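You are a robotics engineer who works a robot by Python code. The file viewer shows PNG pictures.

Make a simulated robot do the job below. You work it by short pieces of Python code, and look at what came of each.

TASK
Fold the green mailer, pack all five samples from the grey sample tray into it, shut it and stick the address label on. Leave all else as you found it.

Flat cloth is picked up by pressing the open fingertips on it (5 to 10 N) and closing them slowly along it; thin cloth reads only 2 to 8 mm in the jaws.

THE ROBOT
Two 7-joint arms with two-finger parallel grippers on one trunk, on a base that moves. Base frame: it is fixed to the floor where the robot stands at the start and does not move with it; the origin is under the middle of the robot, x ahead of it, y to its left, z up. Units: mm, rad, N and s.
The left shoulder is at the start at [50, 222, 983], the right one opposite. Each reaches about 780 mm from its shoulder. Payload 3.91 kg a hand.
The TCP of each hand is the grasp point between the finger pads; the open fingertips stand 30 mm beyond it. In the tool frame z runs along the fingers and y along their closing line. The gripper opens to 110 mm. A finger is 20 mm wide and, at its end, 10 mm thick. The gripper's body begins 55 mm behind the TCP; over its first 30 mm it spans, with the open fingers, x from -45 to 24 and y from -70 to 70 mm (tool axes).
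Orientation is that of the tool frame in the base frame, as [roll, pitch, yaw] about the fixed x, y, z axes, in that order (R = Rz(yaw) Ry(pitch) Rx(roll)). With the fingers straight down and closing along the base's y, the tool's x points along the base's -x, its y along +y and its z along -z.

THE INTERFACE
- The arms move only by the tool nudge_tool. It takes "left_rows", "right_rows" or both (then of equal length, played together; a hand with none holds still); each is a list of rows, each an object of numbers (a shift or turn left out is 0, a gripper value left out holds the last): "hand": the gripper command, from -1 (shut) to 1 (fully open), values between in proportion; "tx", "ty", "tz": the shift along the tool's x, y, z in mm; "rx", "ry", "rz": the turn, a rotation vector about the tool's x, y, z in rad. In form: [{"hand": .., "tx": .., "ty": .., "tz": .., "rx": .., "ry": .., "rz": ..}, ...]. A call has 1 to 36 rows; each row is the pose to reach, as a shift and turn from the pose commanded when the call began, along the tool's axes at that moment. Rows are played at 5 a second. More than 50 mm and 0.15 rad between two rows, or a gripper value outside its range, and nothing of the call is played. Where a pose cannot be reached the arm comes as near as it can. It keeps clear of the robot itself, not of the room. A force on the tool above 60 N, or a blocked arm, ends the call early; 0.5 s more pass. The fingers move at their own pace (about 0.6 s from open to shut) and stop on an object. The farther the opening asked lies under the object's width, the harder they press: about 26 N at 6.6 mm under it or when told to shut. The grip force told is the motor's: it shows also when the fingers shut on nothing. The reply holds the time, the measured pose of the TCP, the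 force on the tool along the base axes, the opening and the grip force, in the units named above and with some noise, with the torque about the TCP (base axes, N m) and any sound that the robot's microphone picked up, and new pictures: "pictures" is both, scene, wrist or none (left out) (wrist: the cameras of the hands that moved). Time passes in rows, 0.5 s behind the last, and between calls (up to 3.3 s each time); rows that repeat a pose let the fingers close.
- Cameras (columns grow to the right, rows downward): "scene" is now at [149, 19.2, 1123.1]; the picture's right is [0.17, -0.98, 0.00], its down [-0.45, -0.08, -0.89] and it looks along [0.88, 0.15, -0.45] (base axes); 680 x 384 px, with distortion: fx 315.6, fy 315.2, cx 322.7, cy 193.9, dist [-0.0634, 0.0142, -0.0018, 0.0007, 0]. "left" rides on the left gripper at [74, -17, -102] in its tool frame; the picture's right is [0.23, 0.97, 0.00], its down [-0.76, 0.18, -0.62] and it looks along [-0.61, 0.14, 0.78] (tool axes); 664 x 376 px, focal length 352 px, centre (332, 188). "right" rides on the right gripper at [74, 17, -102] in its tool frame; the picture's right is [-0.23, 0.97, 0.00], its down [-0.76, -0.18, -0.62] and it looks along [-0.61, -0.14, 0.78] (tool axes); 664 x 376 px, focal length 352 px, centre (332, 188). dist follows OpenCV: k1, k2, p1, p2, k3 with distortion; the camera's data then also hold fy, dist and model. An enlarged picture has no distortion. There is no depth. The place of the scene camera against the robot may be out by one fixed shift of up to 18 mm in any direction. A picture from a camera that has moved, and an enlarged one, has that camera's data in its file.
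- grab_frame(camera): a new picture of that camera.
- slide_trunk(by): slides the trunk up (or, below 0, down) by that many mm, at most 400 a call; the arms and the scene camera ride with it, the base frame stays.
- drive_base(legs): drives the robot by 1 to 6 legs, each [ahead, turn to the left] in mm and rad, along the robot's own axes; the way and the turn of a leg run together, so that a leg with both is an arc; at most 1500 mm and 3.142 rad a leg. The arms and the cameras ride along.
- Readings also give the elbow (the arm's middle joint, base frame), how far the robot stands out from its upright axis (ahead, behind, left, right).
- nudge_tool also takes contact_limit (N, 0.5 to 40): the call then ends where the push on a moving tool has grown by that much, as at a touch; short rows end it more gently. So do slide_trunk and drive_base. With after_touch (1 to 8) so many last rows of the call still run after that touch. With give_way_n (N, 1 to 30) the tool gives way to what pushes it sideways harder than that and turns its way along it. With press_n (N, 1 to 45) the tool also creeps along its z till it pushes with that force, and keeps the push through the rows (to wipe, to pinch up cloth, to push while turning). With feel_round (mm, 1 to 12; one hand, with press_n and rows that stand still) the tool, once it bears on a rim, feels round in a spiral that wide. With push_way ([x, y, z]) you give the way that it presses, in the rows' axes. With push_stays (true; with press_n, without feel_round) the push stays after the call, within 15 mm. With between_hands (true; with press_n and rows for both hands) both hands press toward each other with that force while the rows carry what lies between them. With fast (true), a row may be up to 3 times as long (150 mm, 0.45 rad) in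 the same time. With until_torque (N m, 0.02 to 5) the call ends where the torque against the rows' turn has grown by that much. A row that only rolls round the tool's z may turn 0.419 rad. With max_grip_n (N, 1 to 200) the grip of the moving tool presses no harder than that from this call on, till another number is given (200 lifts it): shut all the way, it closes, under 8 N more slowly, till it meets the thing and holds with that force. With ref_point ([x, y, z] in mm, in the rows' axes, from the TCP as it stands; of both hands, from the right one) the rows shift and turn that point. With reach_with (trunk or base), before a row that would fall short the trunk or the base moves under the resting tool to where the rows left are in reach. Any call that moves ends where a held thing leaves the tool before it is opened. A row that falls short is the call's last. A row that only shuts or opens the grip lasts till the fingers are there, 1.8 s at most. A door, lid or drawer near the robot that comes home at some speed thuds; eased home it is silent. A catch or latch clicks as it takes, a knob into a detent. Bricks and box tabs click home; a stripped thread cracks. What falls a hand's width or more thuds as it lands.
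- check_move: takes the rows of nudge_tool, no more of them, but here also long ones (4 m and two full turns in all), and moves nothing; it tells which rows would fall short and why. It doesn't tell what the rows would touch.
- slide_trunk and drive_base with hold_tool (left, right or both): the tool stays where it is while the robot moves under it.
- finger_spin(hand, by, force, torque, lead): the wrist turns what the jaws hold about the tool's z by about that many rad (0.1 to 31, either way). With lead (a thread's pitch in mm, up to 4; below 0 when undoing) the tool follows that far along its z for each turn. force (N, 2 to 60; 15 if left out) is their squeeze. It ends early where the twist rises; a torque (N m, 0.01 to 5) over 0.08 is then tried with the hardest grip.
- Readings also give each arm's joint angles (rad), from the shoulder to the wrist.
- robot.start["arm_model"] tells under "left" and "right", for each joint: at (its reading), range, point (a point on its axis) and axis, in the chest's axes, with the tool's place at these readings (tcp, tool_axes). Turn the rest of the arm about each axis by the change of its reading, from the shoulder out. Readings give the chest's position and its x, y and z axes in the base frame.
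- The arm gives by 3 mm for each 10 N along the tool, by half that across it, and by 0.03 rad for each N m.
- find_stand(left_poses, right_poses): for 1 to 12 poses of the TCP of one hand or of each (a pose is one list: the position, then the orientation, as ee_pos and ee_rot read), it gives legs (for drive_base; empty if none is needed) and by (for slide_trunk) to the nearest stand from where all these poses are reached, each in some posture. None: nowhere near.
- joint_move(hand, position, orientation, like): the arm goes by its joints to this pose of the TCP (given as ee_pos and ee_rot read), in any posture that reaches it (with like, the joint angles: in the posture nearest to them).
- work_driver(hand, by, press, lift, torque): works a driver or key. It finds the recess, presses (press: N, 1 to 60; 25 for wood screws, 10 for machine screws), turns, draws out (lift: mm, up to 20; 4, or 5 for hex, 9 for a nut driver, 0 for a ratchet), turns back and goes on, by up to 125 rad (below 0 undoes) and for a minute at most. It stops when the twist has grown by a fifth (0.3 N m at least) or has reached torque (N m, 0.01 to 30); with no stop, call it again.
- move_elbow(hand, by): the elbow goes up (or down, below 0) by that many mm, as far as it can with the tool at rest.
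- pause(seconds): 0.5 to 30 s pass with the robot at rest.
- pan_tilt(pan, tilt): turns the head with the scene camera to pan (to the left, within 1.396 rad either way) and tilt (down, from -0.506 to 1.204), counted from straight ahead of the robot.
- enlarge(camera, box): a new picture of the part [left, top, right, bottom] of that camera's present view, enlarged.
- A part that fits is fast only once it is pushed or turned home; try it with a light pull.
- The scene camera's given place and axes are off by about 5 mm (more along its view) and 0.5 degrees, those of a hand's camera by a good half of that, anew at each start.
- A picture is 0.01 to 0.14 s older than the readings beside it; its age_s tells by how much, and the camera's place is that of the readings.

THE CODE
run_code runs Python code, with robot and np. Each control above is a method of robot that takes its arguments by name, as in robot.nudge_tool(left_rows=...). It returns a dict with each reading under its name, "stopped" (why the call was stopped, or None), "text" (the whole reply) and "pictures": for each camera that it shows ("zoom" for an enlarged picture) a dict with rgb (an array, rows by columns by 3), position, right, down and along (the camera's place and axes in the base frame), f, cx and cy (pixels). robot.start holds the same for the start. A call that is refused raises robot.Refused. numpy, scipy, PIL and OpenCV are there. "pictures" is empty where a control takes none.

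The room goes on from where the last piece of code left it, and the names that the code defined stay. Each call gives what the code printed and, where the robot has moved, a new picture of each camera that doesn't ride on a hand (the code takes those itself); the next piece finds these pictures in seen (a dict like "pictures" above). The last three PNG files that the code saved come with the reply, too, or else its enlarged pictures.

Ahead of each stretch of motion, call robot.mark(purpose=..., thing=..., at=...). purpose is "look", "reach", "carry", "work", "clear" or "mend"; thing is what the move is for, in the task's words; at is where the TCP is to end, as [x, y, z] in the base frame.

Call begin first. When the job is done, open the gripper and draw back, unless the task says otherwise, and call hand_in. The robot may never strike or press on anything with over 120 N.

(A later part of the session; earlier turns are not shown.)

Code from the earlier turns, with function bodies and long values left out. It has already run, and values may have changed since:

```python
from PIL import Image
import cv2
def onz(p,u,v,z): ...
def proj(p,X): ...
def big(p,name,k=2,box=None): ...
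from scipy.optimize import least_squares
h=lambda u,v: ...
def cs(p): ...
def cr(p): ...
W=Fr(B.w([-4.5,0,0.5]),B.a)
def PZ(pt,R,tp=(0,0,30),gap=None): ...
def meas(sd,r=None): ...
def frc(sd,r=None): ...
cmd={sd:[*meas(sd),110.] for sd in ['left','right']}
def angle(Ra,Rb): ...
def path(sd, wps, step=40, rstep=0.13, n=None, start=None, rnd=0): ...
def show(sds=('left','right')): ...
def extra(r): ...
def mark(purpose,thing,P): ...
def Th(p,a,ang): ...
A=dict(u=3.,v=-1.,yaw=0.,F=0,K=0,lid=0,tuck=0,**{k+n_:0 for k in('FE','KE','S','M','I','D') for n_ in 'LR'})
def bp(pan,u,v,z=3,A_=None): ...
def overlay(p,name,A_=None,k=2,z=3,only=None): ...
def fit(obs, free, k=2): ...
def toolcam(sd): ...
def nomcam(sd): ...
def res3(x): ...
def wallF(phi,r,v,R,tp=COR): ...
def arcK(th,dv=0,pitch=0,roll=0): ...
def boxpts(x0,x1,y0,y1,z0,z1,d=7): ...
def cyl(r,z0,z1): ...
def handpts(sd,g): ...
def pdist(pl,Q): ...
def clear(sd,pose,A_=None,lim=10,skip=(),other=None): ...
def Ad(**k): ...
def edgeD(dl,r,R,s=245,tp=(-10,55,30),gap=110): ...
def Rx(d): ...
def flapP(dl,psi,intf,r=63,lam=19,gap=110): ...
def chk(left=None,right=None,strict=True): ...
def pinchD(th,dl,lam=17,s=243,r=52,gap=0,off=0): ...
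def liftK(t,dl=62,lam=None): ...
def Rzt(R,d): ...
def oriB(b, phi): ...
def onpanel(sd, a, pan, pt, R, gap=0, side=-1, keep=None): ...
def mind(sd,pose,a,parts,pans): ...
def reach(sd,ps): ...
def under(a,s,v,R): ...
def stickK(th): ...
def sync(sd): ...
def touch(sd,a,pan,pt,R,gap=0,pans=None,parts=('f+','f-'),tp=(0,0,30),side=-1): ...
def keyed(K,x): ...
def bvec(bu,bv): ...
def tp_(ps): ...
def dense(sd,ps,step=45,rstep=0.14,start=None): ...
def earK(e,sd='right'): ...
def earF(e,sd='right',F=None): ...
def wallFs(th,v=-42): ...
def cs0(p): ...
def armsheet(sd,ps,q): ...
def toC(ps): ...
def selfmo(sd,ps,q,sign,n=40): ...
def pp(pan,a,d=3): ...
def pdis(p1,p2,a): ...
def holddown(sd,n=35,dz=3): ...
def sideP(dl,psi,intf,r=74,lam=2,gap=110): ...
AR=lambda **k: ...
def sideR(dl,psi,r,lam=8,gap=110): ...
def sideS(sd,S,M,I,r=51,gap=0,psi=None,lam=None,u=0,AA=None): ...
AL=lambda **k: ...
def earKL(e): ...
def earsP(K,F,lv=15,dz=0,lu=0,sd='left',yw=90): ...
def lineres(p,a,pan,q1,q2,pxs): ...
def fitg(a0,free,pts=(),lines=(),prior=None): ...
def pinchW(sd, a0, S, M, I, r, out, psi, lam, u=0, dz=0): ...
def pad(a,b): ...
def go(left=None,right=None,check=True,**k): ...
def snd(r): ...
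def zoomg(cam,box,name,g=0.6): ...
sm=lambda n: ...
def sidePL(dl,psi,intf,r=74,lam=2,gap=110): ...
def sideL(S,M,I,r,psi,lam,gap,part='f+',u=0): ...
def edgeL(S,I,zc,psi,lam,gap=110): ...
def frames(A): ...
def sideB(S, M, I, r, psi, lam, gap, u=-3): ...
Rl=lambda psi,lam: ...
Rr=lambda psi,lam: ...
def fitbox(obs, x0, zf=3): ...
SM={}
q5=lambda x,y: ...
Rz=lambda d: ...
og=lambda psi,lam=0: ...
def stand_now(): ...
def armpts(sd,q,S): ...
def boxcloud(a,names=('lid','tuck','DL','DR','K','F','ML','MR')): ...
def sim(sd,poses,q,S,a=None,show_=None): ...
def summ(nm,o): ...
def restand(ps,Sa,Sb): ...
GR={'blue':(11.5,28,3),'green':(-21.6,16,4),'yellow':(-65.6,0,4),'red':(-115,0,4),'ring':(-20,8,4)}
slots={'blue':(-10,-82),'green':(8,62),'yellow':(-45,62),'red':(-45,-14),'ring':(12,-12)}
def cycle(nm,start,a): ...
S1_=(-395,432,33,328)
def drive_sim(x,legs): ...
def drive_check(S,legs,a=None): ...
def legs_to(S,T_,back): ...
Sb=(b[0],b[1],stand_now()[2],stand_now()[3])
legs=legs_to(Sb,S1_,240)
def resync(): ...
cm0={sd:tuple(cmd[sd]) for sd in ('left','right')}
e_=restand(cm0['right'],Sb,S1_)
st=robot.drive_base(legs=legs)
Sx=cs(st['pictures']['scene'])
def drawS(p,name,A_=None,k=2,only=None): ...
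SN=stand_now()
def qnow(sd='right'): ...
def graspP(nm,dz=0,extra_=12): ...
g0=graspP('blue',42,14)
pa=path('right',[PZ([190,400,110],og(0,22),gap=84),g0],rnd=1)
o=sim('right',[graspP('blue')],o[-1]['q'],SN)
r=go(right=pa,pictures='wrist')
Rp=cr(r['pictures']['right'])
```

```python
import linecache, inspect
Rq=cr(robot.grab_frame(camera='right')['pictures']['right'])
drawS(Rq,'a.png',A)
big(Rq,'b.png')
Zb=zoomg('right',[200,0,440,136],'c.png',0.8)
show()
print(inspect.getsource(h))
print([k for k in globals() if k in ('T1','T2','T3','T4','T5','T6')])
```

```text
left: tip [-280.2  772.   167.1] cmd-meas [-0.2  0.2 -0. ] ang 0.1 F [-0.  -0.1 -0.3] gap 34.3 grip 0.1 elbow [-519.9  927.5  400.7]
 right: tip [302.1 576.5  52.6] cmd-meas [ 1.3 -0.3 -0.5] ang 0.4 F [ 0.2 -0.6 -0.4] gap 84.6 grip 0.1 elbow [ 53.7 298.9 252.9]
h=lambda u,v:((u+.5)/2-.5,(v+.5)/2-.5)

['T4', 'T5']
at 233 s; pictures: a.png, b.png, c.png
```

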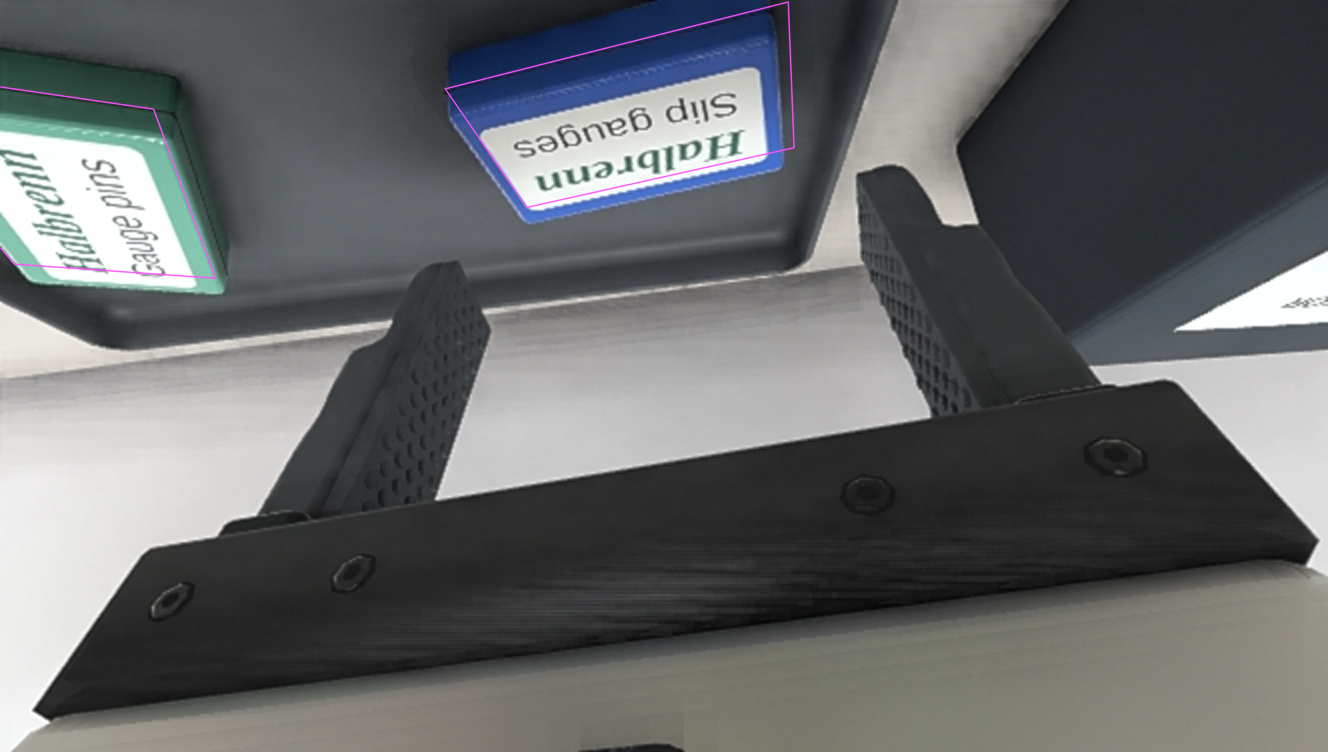

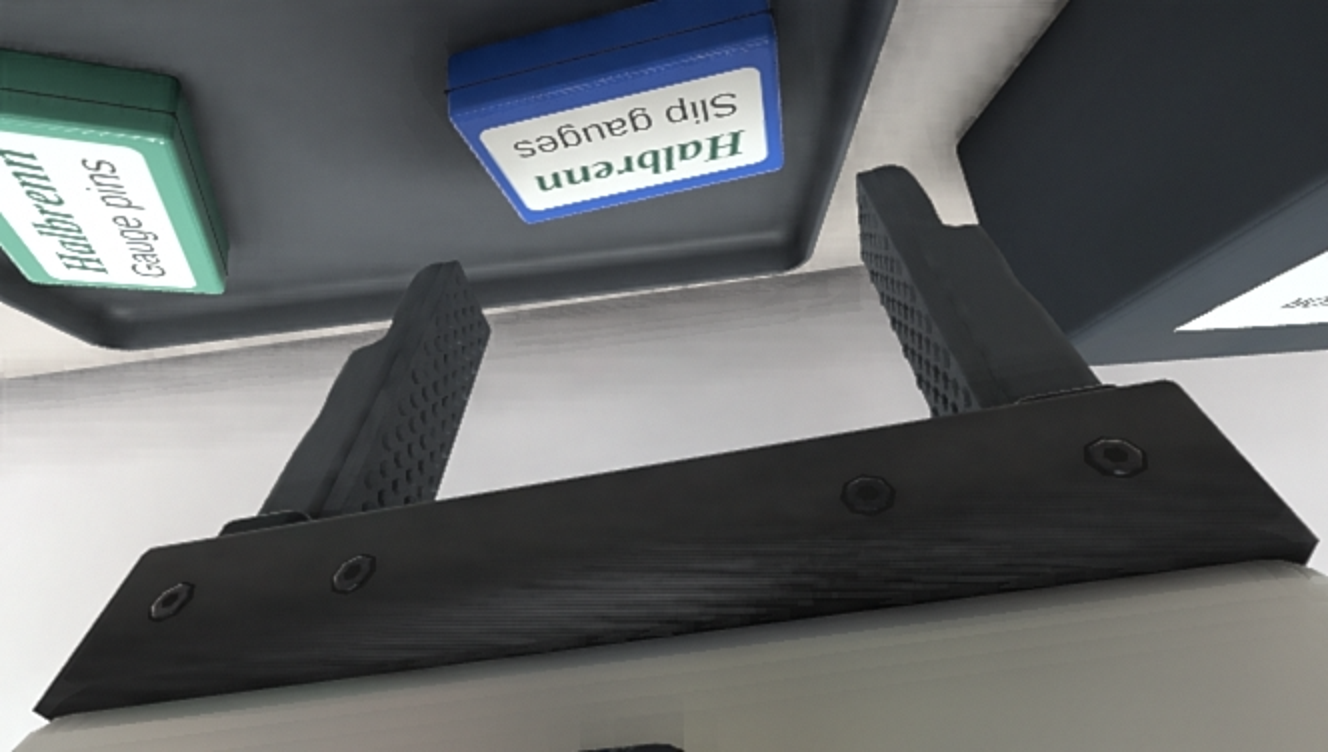

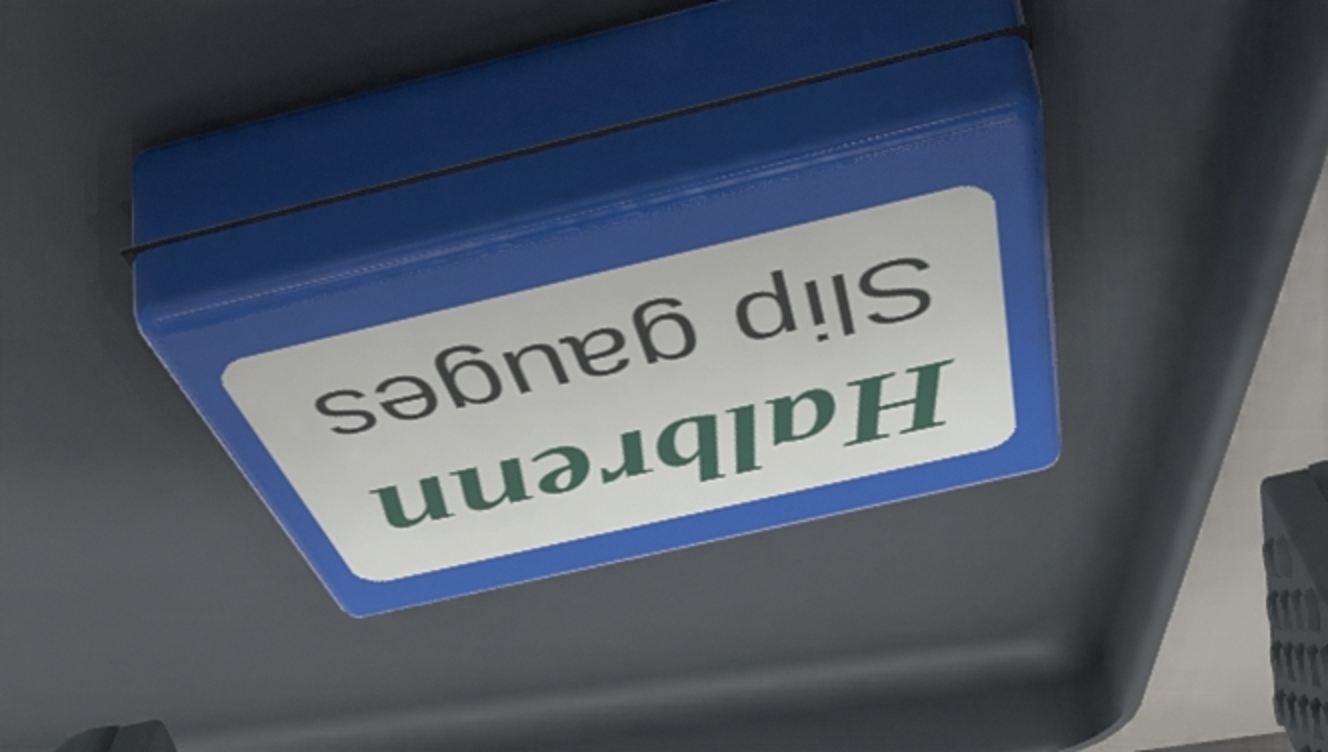

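```python
obs=[(Rq,(-1,1,0),(449,55)),(Rq,(-1,1,1),(446,115)),(Rq,(-1,-1,1),(527,226)),(Rq,(1,-1,1),(784,170)),(Rq,(1,1,1),(777,38))]
xb=fitbox(obs,SM['blue'].copy())
# green: long axis yaw -21.6 (sx=+ far), sy=+ toward +v
obsg=[(Rq,(-1,1,0),(179,76)),(Rq,(-1,1,1),(172,135)),(Rq,(1,1,1),(224,296)),(Rq,(1,-1,1),(17,283))]
xg=fitbox(obsg,SM['green'].copy())
for px in [(446,115),(527,226),(784,170),(777,38)]:
    print([W.l(onz(Rq,*h(*px),W.w([0,0,z])[2])).round(1) for z in (18,23)])
src=''.join(sum([linecache.getlines(f'code{i}') for i in range(135,160)],[]))
i=src.find('fitbox(');print(src[i-200:i+2500])
```

```text
[306.8 574.5 101.   70.1  44.9  16.7] rms 0.52
[315.5 442.4 -22.3  73.   48.   15.7] rms 0.29
[array([293.2, 534.8,  18. ]), array([287.6, 536.4,  23. ])]
[array([338.3, 544.2,  18. ]), array([330.8, 545.3,  23. ])]
[array([324.3, 613.9,  18. ]), array([317.3, 611.9,  23. ])]
[array([280.1, 605.2,  18. ]), array([275.2, 603.6,  23. ])]
ig(LZ1,'o3.png')T5=cs(robot.enlarge(camera='scene',box=[0,0,150,110])['pictures']['zoom']); big(T5,'o1.png')
print(T5['f'],T5['cx'],T5['cy'])
L2c=cl(L2); big(L2c,'o2.png',k=5,box=(390,70,664,300))def fitbox(obs,x0,zf=3):
    # obs: (pic,(sx,sy,top),px); x=(u,v,yaw,L,Wd,H)
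    def pt(x,s):
        c,s_=np.cos(np.radians(x[2])),np.sin(np.radians(x[2])); a,b=s[0]*x[3]/2,s[1]*x[4]/2
        return np.array([x[0]+c*a-s_*b,x[1]+s_*a+c*b,zf+s[2]*x[5]])
    f=lambda x:np.concatenate([proj(p,W.w(pt(x,s)))-np.array(h(*px)) for p,s,px in obs])
    s=least_squares(f,x0); print(np.round(s.x,1),'rms',np.sqrt((s.fun**2).mean()).round(2)); return s.x
SM={}
SM['blue']=fitbox([(T5,s,px) for s,px in [((1,-1,1),(336,256)),((-1,-1,1),(597,233)),((-1,1,1),(607,139)),((1,1,1),(371,163)),((1,-1,0),(383,303)),((-1,-1,0),(616,275)),((-1,1,0),(643,190))]] and [(T5,(s[0],-s[1],s[2]),px) for s,px in [((1,-1,1),(336,256)),((-1,-1,1),(597,233)),((-1,1,1),(607,139)),((1,1,1),(371,163)),((1,-1,0),(383,303)),((-1,-1,0),(616,275)),((-1,1,0),(643,190))]],[320,580,90,80,45,25])
SM['yellow']=fitbox([(T5,(s[0],-s[1],s[2]),px) for s,px in [((1,-1,1),(129,668)),((-1,-1,1),(417,597)),((-1,1,1),(412,509)),((1,1,1),(131,584)),((1,-1,0),(183,708)),((-1,-1,0),(459,627)),((-1,1,0),(456,553))]],[150,570,100,90,35,25])
SM['red']=fitbox([(T5,s,px) for s,px in [((1,1,1),(604,521)),((-1,1,1),(797,603)),((-1,-1,1),(883,513)),((1,-1,1),(698,447)),((-1,1,0),(829,637)),((-1,-1,0),(914,560)),((1,1,0),(640,562))]],[170,440,60,70,40,20])
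SM['green']=fitbox([(T5,s,px) for s,px in [((-1,1,1),(762,230)),((-1,-1,1),(882,268)),((1,1,1),(912,99)),((-1,-1,0),(912,312)),((-1,1,0),(800,280)),((1,-1,0),(1053,185))]],[330,450,-20,75,45,20])
for z in (18,22,26):
    pts=np.array([W.l(onz(T5,*h(*px),zt+z)) for px in [(566,388),(600,335),(660,318),(712,323),(733,352),(700,401),(640,419),(590,413)]])
    s=least_squares(lambda x:np.linalg.norm(pts[:,:2]-x[:2],axis=1)-x[2],[230,520,25]); 
    pb=np.array([W.l(onz(T5,*h(*px),zt+3)) for px in [(625,456),(660,463),(740,437),(761,400)]])
    print(z,s.x.round(1),(np.linalg.norm(pb[:,:2]-s.x[:2],axis=1)).round(1))
# tray corners, dispenser
q5=lambda x,y:((x+.5)/5-.5+390,(y+.5)/5-.5+70)
for nm,px,z in [('tray FR',(410,68),18),('tray BR',(35,885),18),('tray FL',(1075,205),18),('tray L',(735,760),18),('disp FR foot',(878,738),0),('disp FL foot',(1110,805),0)]: print(nm,W.l(onz(L2c,*q5(*px),zt+z)).round())
for z in (80,100,120):
    print(z,[W.l(onz(L2c,*q5(*px),zt+z)).round().tolist()[:2] for px in [(1102,826),(1268,878),(1020,1066),(888,1000),(1015,858),(1230,932)]])print(inspect.getsource(ik)); print(inspect.getsource(fk))
print(W.l(np.r_[st['robot x, y, heading'][:2],859]),W.l(st[
at 233 s; pictures: none, as the robot has not moved
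```

```python
def fitfix(obs,x0,zf=3):
    def pt(x,s):
        c,s_=np.cos(np.radians(x[2])),np.sin(np.radians(x[2])); a,b=s[0]*x0[3]/2,s[1]*x0[4]/2
        return np.array([x[0]+c*a-s_*b,x[1]+s_*a+c*b,zf+s[2]*x0[5]])
    f=lambda x:np.concatenate([proj(p,W.w(pt(x,s)))-np.array(h(*px)) for p,s,px in obs])
    s=least_squares(f,x0[:3]); print(np.round(s.x,1),'rms',np.sqrt((s.fun**2).mean()).round(2)); return np.r_[s.x,x0[3:]]
SM['blue']=xb
SM['green']=fitfix(obsg,np.array([312,445,-22,70,45,16.5]))
for k in ('red','yellow','ring'): SM[k][:2]+=[5,-1.5]
for px,z in [((790,235),3),((850,50),3),((808,262),13),((897,2),13),((870,70),13),((845,70),3)]:
    print(px,z,W.l(onz(Rq,*h(*px),W.w([0,0,z])[2])).round(1))
gp=graspP('blue'); print(gp[0],gp[0]+gp[1]@[0,0,30],gp[2])
hp=handpts('right',gp[2]); 
for k,v in hp.items():
    P=v@gp[1].T+gp[0]; print(k,P.min(0).round(),P.max(0).round())
drawS(Rq,'a.png',A)
print(A)
```

```text
[314.1 444.2 -23. ] rms 1.49
(790, 235) 3 [382.6 628.2   3. ]
(850, 50) 3 [300.6 628.7   3. ]
(808, 262) 13 [384.8 633.1  13. ]
(897, 2) 13 [278.5 630.7  13. ]
(870, 70) 13 [296.8 630.2  13. ]
(845, 70) 3 [306.9 629.    3. ]
[294.3 572.   35.5] [309.9 575.1  10.1] 82.11642389196358
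f+ [246. 605.   5.] [310. 629.  87.]
f- [264. 509.   5.] [328. 536.  87.]
body [207. 498.  69.] [305. 631. 144.]
wrist [133. 503. 112.] [268. 602. 259.]
cam [137. 544.  61.] [199. 587. 138.]
{'u': 10.513699132316756, 'v': -85.2699620716067, 'yaw': -1.019248080938753, 'F': 85.00660347504123, 'K': 85.94305220612303, 'lid': 14.456903111077011, 'tuck': 0, 'FEL': 90, 'FER': 90, 'KEL': 90, 'KER': 90, 'SL': 90, 'SR': 90, 'ML': 90, 'MR': 90, 'IL': 90, 'IR': 90, 'DL': -2.0198628415153586, 'DR': 31.775163503616923, 'roll': 0}
at 233 s; pictures: a.png
```

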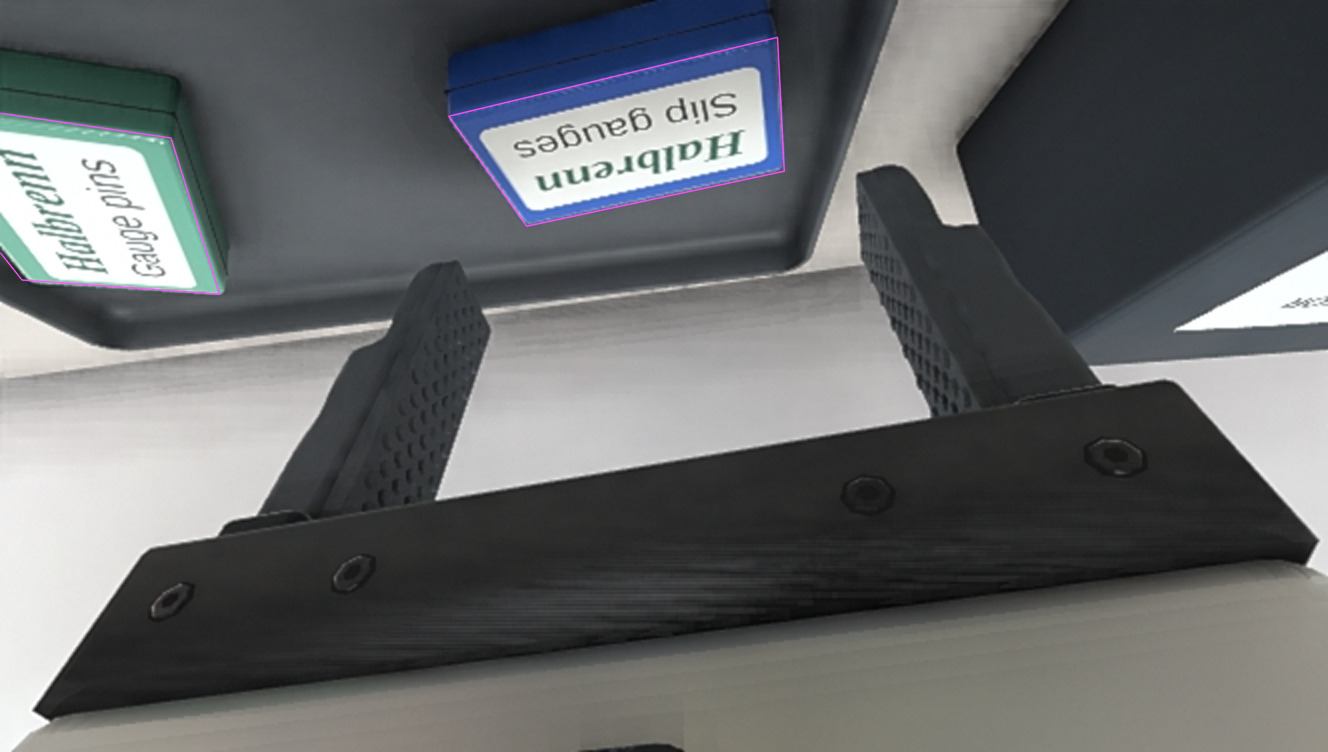

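```python
gp=graspP('blue',extra_=10); gp=(gp[0]+np.array([0,-1.2,0]),gp[1],gp[2])
pa=path('right',[(gp[0]+[0,0,22],gp[1],gp[2]),gp],step=14)
o=sim('right',pa,qnow(),SN); summ('down',o)
print([round(x['err'],1) for x in o])
_,pb,pc=cycle('blue',gp,A)
o2=sim('right',pb,o[-1]['q'],SN); summ('carry',o2)
for p_,x in zip(pb,o2): print((p_[0]+p_[1]@[0,0,30]).round(),round(x['sheet']),round(x['box']),round(x['hbox']),round(x['lim'],2),x['el'].round())
```

```text
down       err   0.3 sheet   30 box  161 hbox  429 lim 0.51 zmin  147 elbow [ 52. 304. 238.] q [1.21, 0.51, -1.35, 1.06, -2.35, 1.13, -2.08]
[np.float64(0.2), np.float64(0.3), np.float64(0.2), np.float64(0.2)]
carry      err   0.0 sheet   41 box   11 hbox   11 lim 0.04 zmin  146 elbow [-218.  -22.  381.] q [1.2, 2.2, -1.97, 1.69, -2.09, 0.97, -1.15]
[305. 570.  44.] 41 154 427 0.54 [ 58. 291. 252.]
[291. 542.  69.] 67 123 403 0.56 [ 60. 255. 261.]
[274. 513.  86.] 88 97 372 0.58 [ 58. 223. 268.]
[251. 479.  89.] 90 75 340 0.56 [ 53. 195. 270.]
[228. 446.  93.] 85 58 309 0.49 [ 44. 167. 274.]
[204. 412.  96.] 79 47 278 0.44 [ 34. 140. 280.]
[181. 379.  99.] 73 39 246 0.4 [ 20. 114. 287.]
[157. 346. 103.] 62 27 210 0.38 [  3.  87. 297.]
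[133. 313. 106.] 47 30 176 0.3 [-18.  62. 310.]
[110. 280. 109.] 41 49 144 0.22 [-44.  38. 326.]
[ 86. 247. 113.] 43 82 119 0.16 [-76.  16. 344.]
[ 66. 217. 115.] 55 104 103 0.11 [-105.    2.  359.]
[ 55. 195. 116.] 65 113 94 0.08 [-119.   -3.  367.]
[ 44. 172. 116.] 78 120 85 0.06 [-134.   -8.  375.]
[ 33. 149. 117.] 93 125 76 0.05 [-148.  -11.  382.]
[ 21. 127. 118.] 109 128 56 0.04 [-162.  -13.  390.]
[  9. 104. 118.] 126 128 38 0.04 [-176.  -15.  397.]
[ -3.  82. 119.] 144 124 34 0.05 [-190.  -15.  404.]
[-15.  60. 120.] 160 118 29 0.07 [-202.  -15.  410.]
[-14.  21. 117.] 174 89 24 0.14 [-229.  -13.  420.]
[-13. -18. 115.] 174 56 21 0.22 [-247.  -11.  426.]
[-12. -58. 112.] 174 31 16 0.18 [-259.   -9.  428.]
[-11. -97. 109.] 174 17 15 0.16 [-265.   -9.  428.]
[ -10. -137.  106.] 174 15 14 0.16 [-265.  -10.  424.]
[  -6. -161.   87.] 174 11 13 0.21 [-254.  -14.  414.]
[  -1. -167.   49.] 174 13 11 0.29 [-236.  -19.  397.]
[  -1. -167.    9.] 174 20 13 0.37 [-218.  -22.  381.]
at 233 s; pictures: none, as the robot has not moved
```

```python
mark('reach','blue sample',gp[0])
r=go(right=pa,contact_limit=6)
Rq=cr(robot.grab_frame(camera='right')['pictures']['right']); drawS(Rq,'a.png',A)
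if not r['stopped']:
    r=go(right=[(gp[0],gp[1],gp[2]-22)])
    Rq=cr(robot.grab_frame(camera='right')['pictures']['right']); big(Rq,'b.png')
```

```text
t 235.5 stopped: None []
 left: tip [-280.3  772.1  167.1] cmd-meas [-0.1  0.  -0. ] ang 0.1 F [-0.4 -0.1  0.4] gap 34.3 grip 0.0 elbow [-519.9  927.5  400.7]
 right: tip [311.1 574.9  10.7] cmd-meas [-1.1 -1.  -0.6] ang 0.3 F [-0.8  0.7  0.5] gap 79.5 grip 0.1 elbow [ 53.3 306.3 237.5]
t 236.1 stopped: None []
 left: tip [-280.2  772.2  167. ] cmd-meas [-0.2 -0.   0.1] ang 0.0 F [-0.5 -0.   0.9] gap 34.3 grip 0.0 elbow [-519.9  927.5  400.7]
 right: tip [310.9 574.9  10.7] cmd-meas [-0.9 -1.1 -0.6] ang 0.2 F [ 0.1  0.2 -0.2] gap 69.4 grip 25.4 elbow [ 53.3 306.3 237.5]
at 236 s; pictures: scene, a.png, b.png
```

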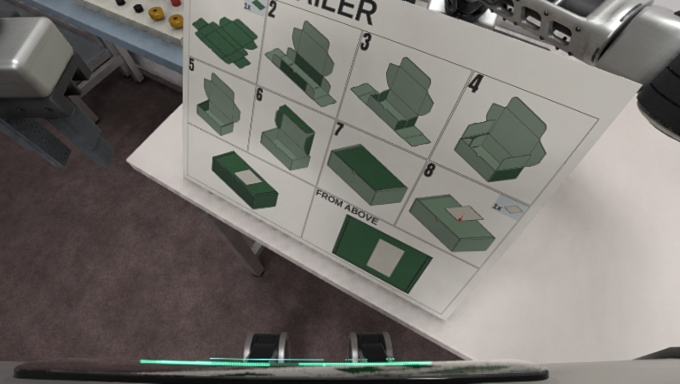

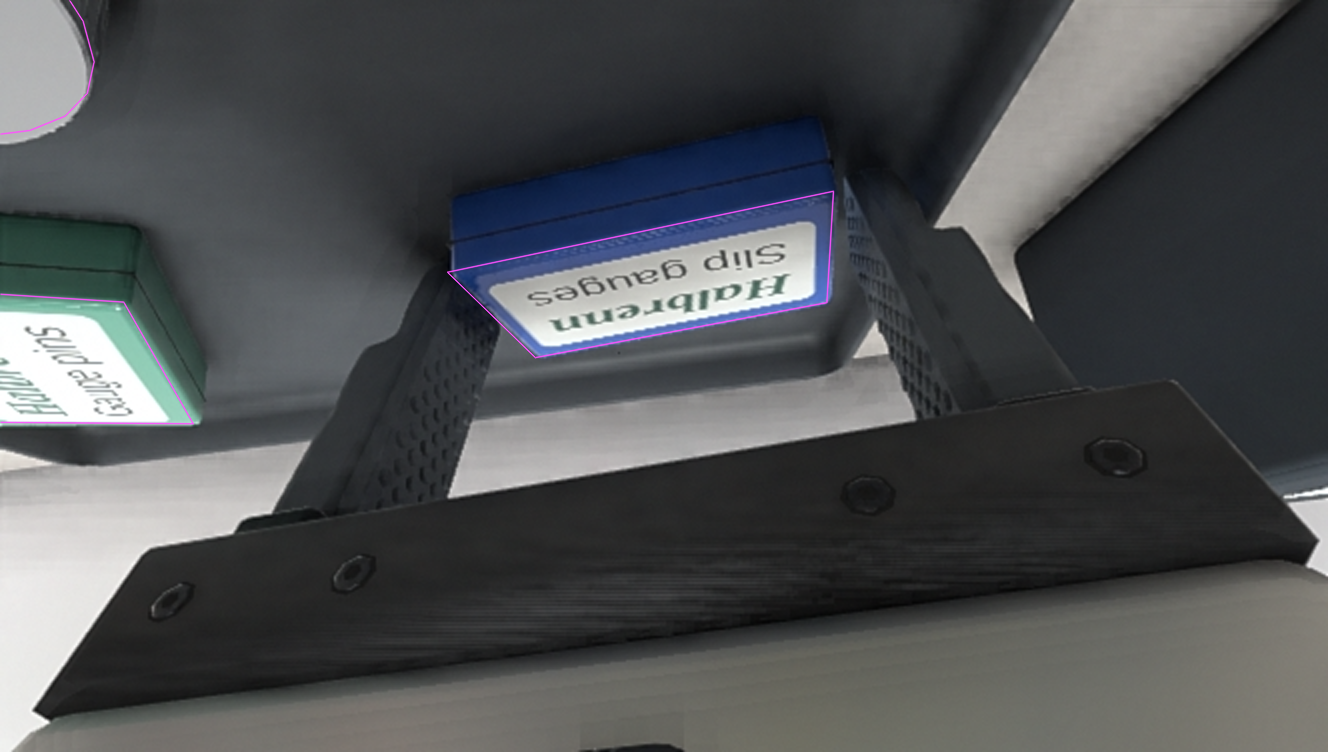

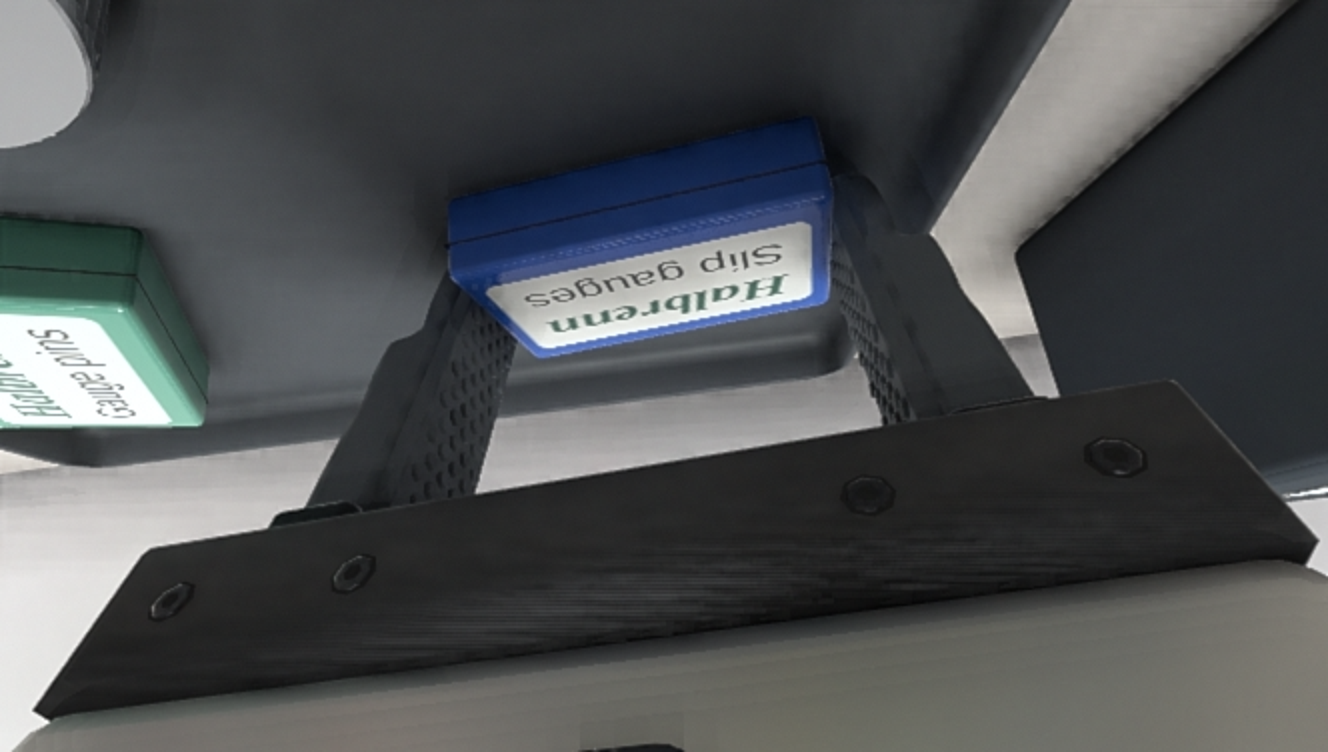

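```python
slots.update(blue=(-14,-79),yellow=(-42,62),red=(-42,-14))
def held(nm):
    P,R=meas('right'); x=SM[nm]; return dict(c=R.T@(np.array([x[0],x[1],3.])-P),P=P,R=R)
HB=held('blue'); print(HB['c'])
def placeP(nm,H,dz=0,floor=3.0,sl=None):
    psi,lam,k=GR[nm]; R=og(A['yaw']-90,lam); pl=bp('base',*(sl or slots[nm]),0,A); pl[2]=floor+dz
    return (pl-R@H['c'],R,None)
def carry(nm,H,start=None):
    x=SM[nm]; psi,lam,k=GR[nm]; P0,R0_,g0=start or cmd['right']; t0=P0+R0_@[0,0,30]
    pp=placeP(nm,H); t1=pp[0]+pp[1]@[0,0,30]; Rp_=pp[1]
    ps=np.degrees(np.arctan2(*(R0_@[0,1,0])[[1,0]]))-90; ps=(ps+180)%360-180
    w=[PZ([t0[0],t0[1],42],R0_),PZ([t0[0]-25,t0[1]-50,85],R0_),PZ([70,225,115],og((ps-90)/2,lam/2))]
    if t1[1]<-60: w+=[PZ([-18,60,118],Rp_),PZ([min(t1[0],-18),t1[1]+25,108],Rp_)]
    else: w+=[PZ([min(t1[0],-10),t1[1]+70,116],Rp_)]
    w+=[PZ([min(t1[0],0),t1[1]+3,88],Rp_)]
    return path('right',w,start=(P0,R0_,g0),rnd=0.7)
pb=carry('blue',HB); o2=sim('right',pb,qnow(),SN); summ('carry',o2); print(len(pb))
for p_,x in zip(pb,o2): print((p_[0]+p_[1]@[0,0,30]).round(),round(x['sheet']),round(x['box']),round(x['hbox']),round(x['lim'],2),x['el'].round(),p_[2])
print(chk(right=pb,strict=False))
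```

```text
[ 7.5  0.4 34.4]
carry      err   0.0 sheet   42 box   10 hbox   12 lim 0.03 zmin  181 elbow [-254.  -14.  413.] q [1.12, 2.35, -1.72, 1.8, -1.97, 1.12, -1.31]
25
[306. 565.  45.] 43 151 424 0.54 [ 58. 288. 252.] 58.11642389196358
[293. 541.  70.] 67 123 402 0.56 [ 61. 255. 262.] 58.11642389196358
[275. 510.  85.] 88 97 371 0.58 [ 58. 223. 268.] 58.11642389196358
[252. 477.  90.] 92 75 339 0.56 [ 53. 194. 271.] 58.11642389196358
[229. 444.  93.] 87 59 308 0.49 [ 45. 167. 275.] 58.11642389196358
[205. 411.  96.] 80 48 277 0.44 [ 34. 140. 280.] 58.11642389196358
[182. 378.  99.] 74 39 245 0.4 [ 20. 114. 288.] 58.11642389196358
[158. 345. 103.] 63 27 210 0.38 [  3.  88. 298.] 58.11642389196358
[134. 312. 106.] 48 30 176 0.31 [-18.  62. 310.] 58.11642389196358
[110. 280. 109.] 42 48 145 0.23 [-43.  38. 326.] 58.11642389196358
[ 86. 247. 113.] 43 81 119 0.16 [-75.  16. 344.] 58.11642389196358
[ 67. 219. 115.] 54 103 106 0.12 [-103.    3.  358.] 58.11642389196358
[ 55. 195. 115.] 65 112 94 0.08 [-119.   -3.  366.] 58.11642389196358
[ 43. 172. 116.] 77 120 85 0.06 [-134.   -8.  374.] 58.11642389196358
[ 31. 150. 116.] 92 125 77 0.04 [-148.  -11.  382.] 58.11642389196358
[ 19. 127. 117.] 109 128 58 0.04 [-163.  -13.  389.] 58.11642389196358
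[  7. 105. 117.] 126 128 48 0.03 [-177.  -15.  397.] 58.11642389196358
[ -5.  82. 117.] 143 125 37 0.04 [-191.  -15.  404.] 58.11642389196358
[-16.  57. 118.] 162 115 29 0.07 [-205.  -15.  411.] 58.11642389196358
[-18.  21. 116.] 174 91 28 0.13 [-232.  -13.  421.] 58.11642389196358
[-18. -18. 114.] 174 60 25 0.2 [-252.  -10.  427.] 58.11642389196358
[-18. -57. 112.] 174 36 22 0.16 [-264.   -8.  430.] 58.11642389196358
[-18. -97. 110.] 174 24 21 0.14 [-271.   -7.  429.] 58.11642389196358
[ -16. -134.  106.] 174 20 20 0.15 [-270.   -9.  425.] 58.11642389196358
[  -5. -165.   88.] 174 10 12 0.21 [-254.  -14.  413.] 58.11642389196358
True
at 236 s; pictures: scene
```

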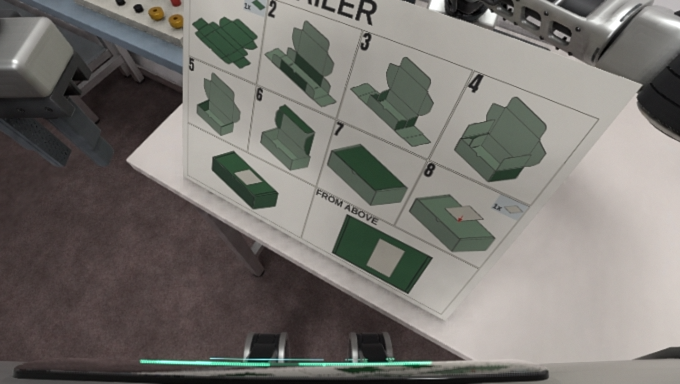

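```python
mark('carry','blue sample',placeP('blue',HB)[0])
r=robot.pan_tilt(pan=-1.39,tilt=0.6)
r=go(right=pb)
Rq=cr(robot.grab_frame(camera='right')['pictures']['right']); overlay(Rq,'a.png',A)
Sq=cs(robot.grab_frame(camera='scene')['pictures']['scene']); overlay(Sq,'b.png',A)
```

```text
t 243.5 stopped: None []
 left: tip [-280.3  772.1  166.9] cmd-meas [-0.1  0.   0.2] ang 0.0 F [ 0.9 -0.5  0.1] gap 34.3 grip 0.0 elbow [-522.3  927.8  401.5]
 right: tip [  -7.9 -166.2   88.5] cmd-meas [ 2.6  1.1 -0.5] ang 0.1 F [ 0.9  0.5 -1. ] gap 69.4 grip 26.2 elbow [-256.8  -17.4  410.3]
at 243 s; pictures: scene, a.png, b.png
```

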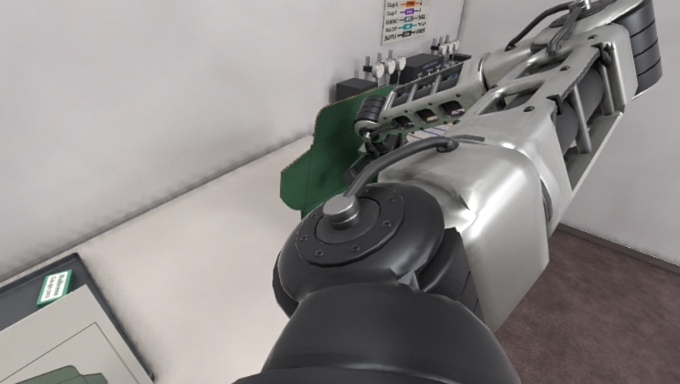

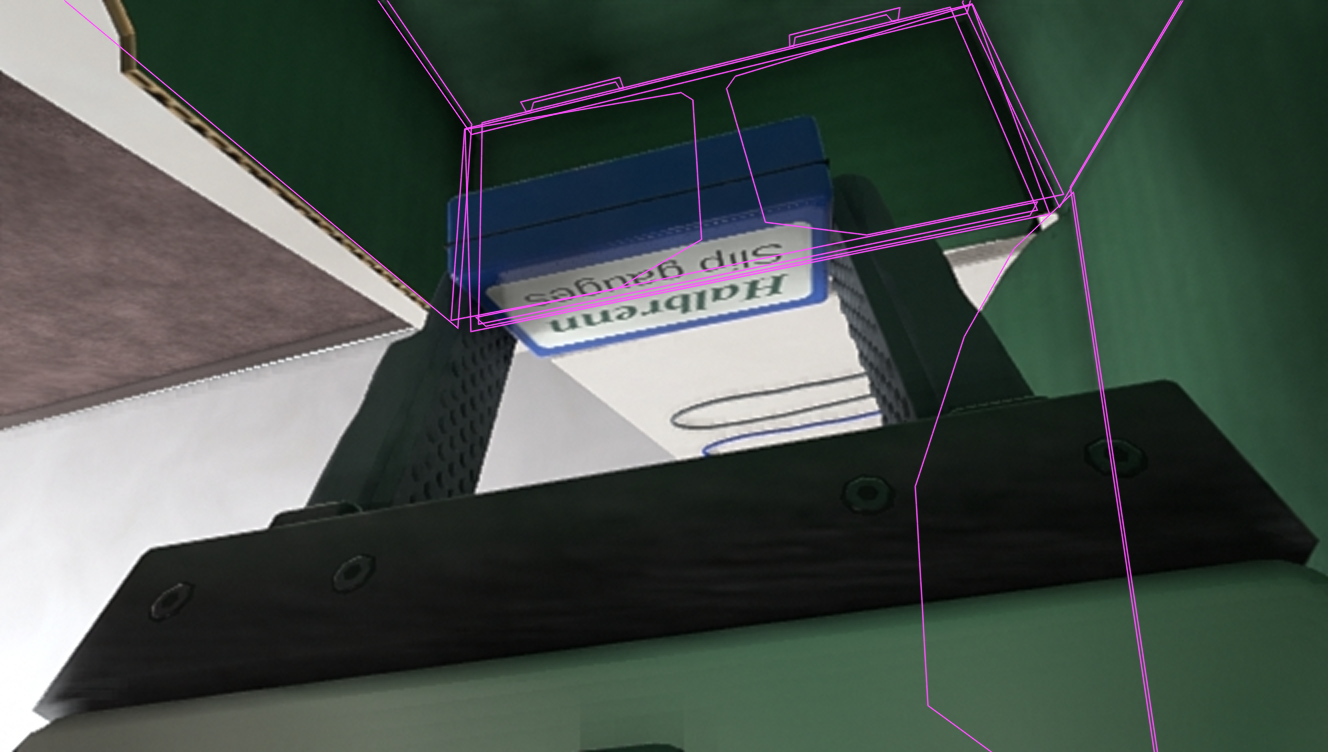

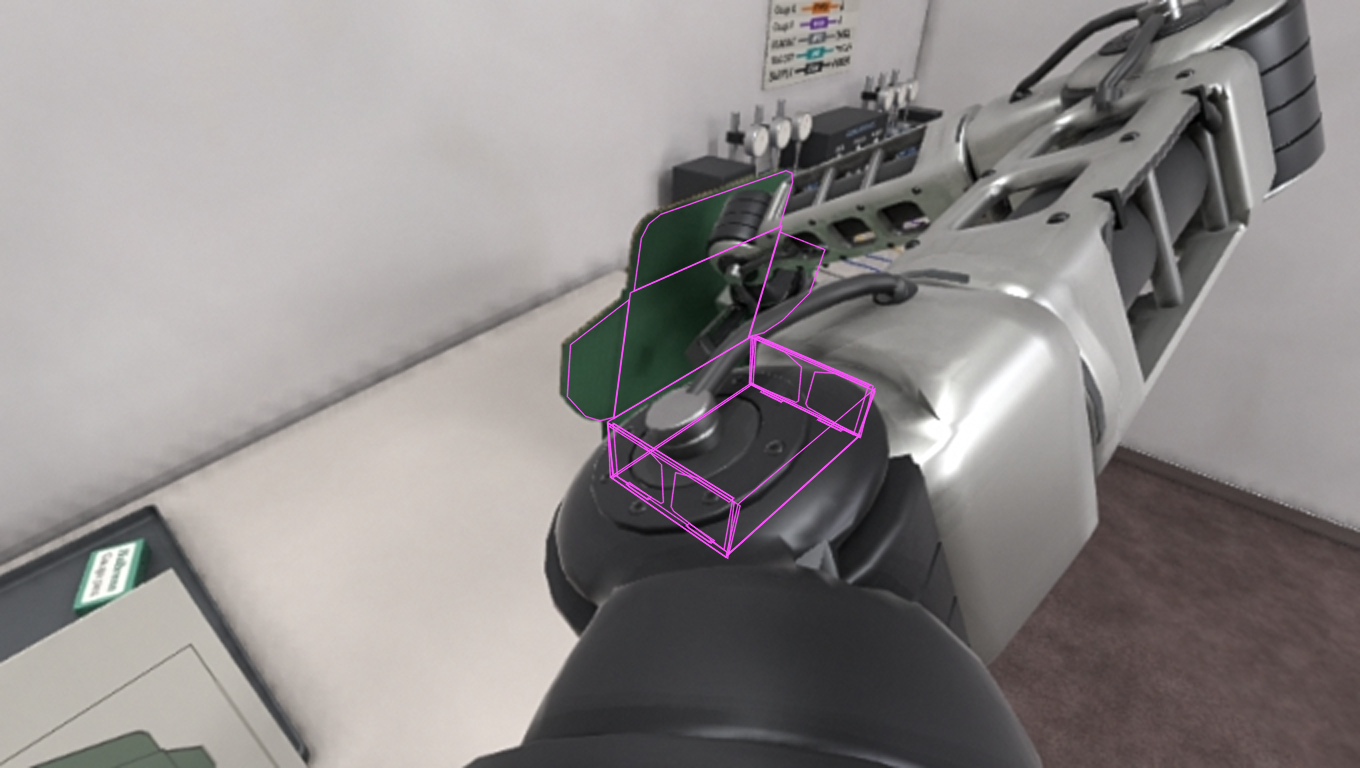

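```python
pp=placeP('blue',HB,dz=12)
r=go(right=path('right',[placeP('blue',HB,dz=50),pp],step=28),quiet=True); print(r['stopped'],frc('right'))
r=go(right=path('right',[placeP('blue',HB,dz=-3)],step=4),contact_limit=3)
P,R=meas('right'); print('sample bottom',P+R@HB['c'])
Rq=cr(robot.grab_frame(camera='right')['pictures']['right']); overlay(Rq,'a.png',A)
```

```text
None [-0.1 -0.7 -0.4]
t 246.1 stopped: stopped in row 4 (right hand): the force on the tool changed by as much as was asked; the commanded pose now lies on the row's line, as far along as the tool got ["stopped in row 4 (right hand): the force on the tool changed by as much as was asked; the commanded pose now lies on the row's line, as far along as the tool got"]
 left: tip [-280.3  772.2  167. ] cmd-meas [-0.1 -0.1  0.1] ang 0.0 F [-0.4  0.5 -0.2] gap 34.3 grip 0.1 elbow [-519.4  929.6  401.6]
 right: tip [  -6.2 -168.9   10.8] cmd-meas [ 0.2 -0.2 -0.1] ang 0.0 F [-0.5  0.4  0.3] gap 69.3 grip 26.0 elbow [-226.4  -24.4  382.2]
sample bottom [  -5.7 -164.8    3.1]
at 246 s; pictures: scene, a.png
```

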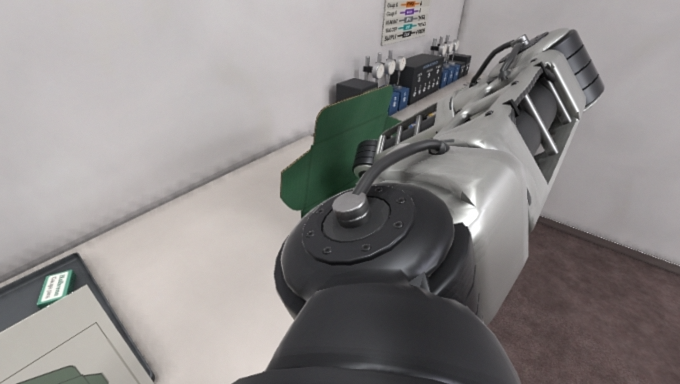

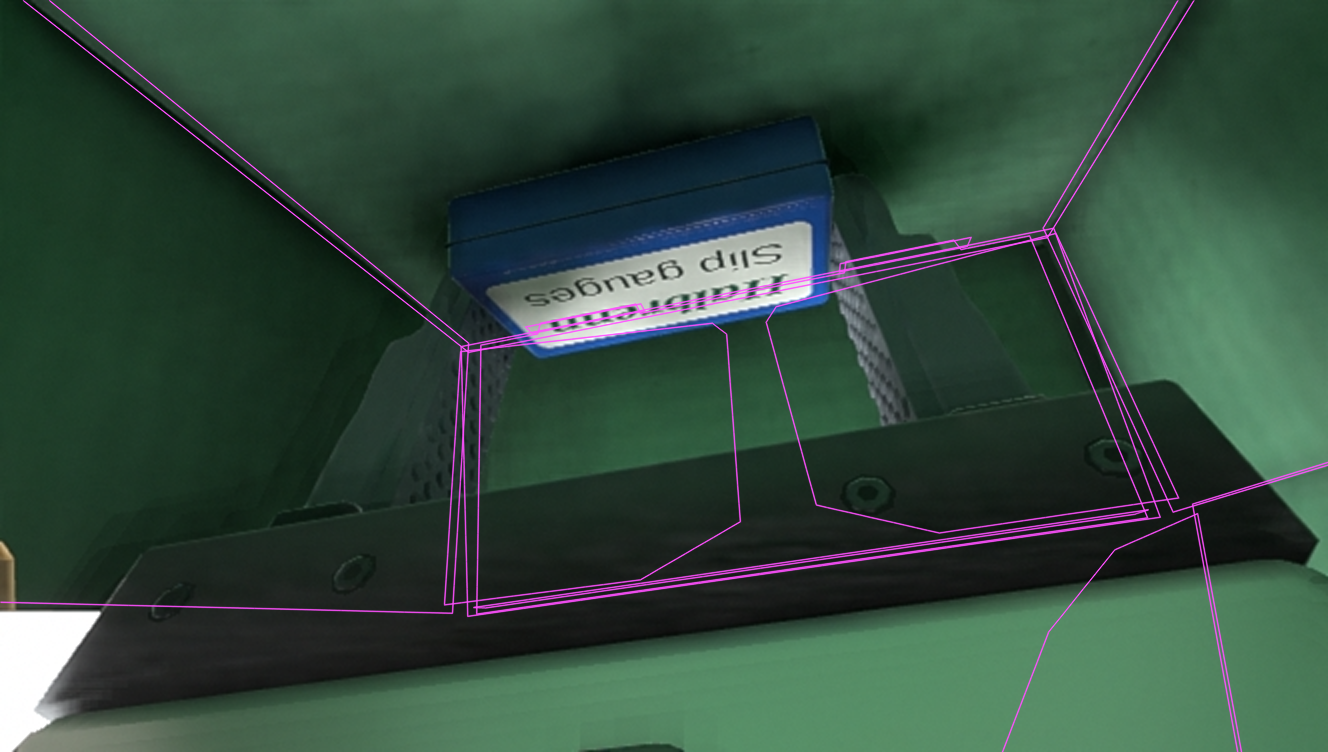

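```python
def fetch(prev,nm,extra_=14,rel=10):
    P0,R0_,g0=cmd['right']; t0=P0+R0_@[0,0,30]; go_=st['right_finger_gap']+rel
    gp=graspP(nm,extra_=extra_); t1=gp[0]+gp[1]@[0,0,30]; R=gp[1]; g=gp[2]
    psi,lam,k=GR[nm]; ps=np.degrees(np.arctan2(*(R@[0,1,0])[[1,0]]))-90; ps=(ps+180)%360-180
    l0=GR[prev][1]
    w=[PZ([t0[0],t0[1],45],R0_,gap=go_),PZ([min(t0[0],0),t0[1]+3,88],R0_,gap=go_)]
    if t0[1]<-60: w+=[PZ([min(t0[0],-18),t0[1]+25,104],R0_,gap=go_),PZ([-18,60,112],og(-90,(l0+lam)/2),gap=g)]
    else: w+=[PZ([min(t0[0],-10),t0[1]+70,108],R0_,gap=g)]
    w+=[PZ([70,225,110],og((ps-90)/2,lam/2),gap=g),PZ([t1[0]-15,t1[1]-20,75],R,gap=g),PZ([t1[0],t1[1],48],R,gap=g)]
    return [(P0,R0_,go_)]+path('right',w,start=(P0,R0_,go_),rnd=0.7),gp
def rep(pb,q=None):
    o2=sim('right',pb,qnow() if q is None else q,SN); summ(str(len(pb)),o2)
    print(' '.join(f"{round(x['sheet'])}/{round(x['box'])}/{round(x['hbox'])}" for x in o2)); return o2
pa,gp=fetch('blue','green'); o=rep(pa); rep([gp],o[-1]['q']); print(chk(right=pa,strict=False))
```

```text
23         err   0.1 sheet   67 box   15 hbox    8 lim 0.10 zmin  147 elbow [ 62. 257. 267.] q [1.28, 0.68, -1.26, 1.01, -2.1, 1.48, -1.84]
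174/25/8 174/18/14 174/15/17 174/21/21 174/24/23 174/33/23 174/51/23 174/75/28 174/100/28 149/113/30 126/116/47 105/113/63 87/105/80 74/92/97 68/73/121 77/43/141 96/28/167 119/29/198 135/47/231 128/55/266 110/73/301 90/98/331 67/127/358
1          err   0.0 sheet   60 box  127 hbox  359 lim 0.61 zmin  169 elbow [ 58. 263. 251.] q [1.22, 0.65, -1.27, 0.96, -2.11, 1.4, -1.85]
60/127/359
True
at 246 s; pictures: scene
```

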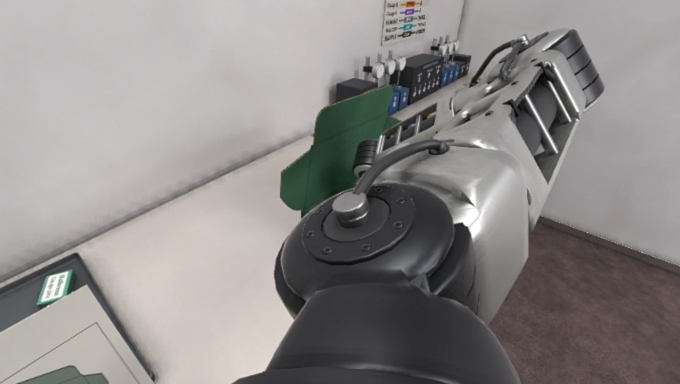

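```python
def dofetch(prev,nm,pa,gp,k=3):
    global Rq,Rin
    mark('clear',prev+' sample',pa[k-1][0]); r=go(right=pa[:k],quiet=True)
    Rin=cr(robot.grab_frame(camera='right')['pictures']['right'])
    if r['stopped']: return r
    mark('reach',nm+' sample',gp[0]); r=go(right=pa[k:])
    Rq=cr(robot.grab_frame(camera='right')['pictures']['right']); overlay(Rin,'b.png',A); drawS(Rq,'a.png',A); return r
r=dofetch('blue','green',pa,gp); print(snd(r))
```

```text
t 252.1 stopped: None []
 left: tip [-280.3  772.1  167.1] cmd-meas [-0.2  0.1 -0. ] ang 0.0 F [-0.6  0.2  0.3] gap 34.3 grip 0.0 elbow [-517.   930.5  403.2]
 right: tip [317.4 443.6  47.2] cmd-meas [-2.1 -0.1  0.7] ang 0.4 F [ 1.4 -0.2 -0.3] gap 58.7 grip 0.1 elbow [ 60.8 261.1 271.5]
[]
at 252 s; pictures: scene, b.png, a.png
```

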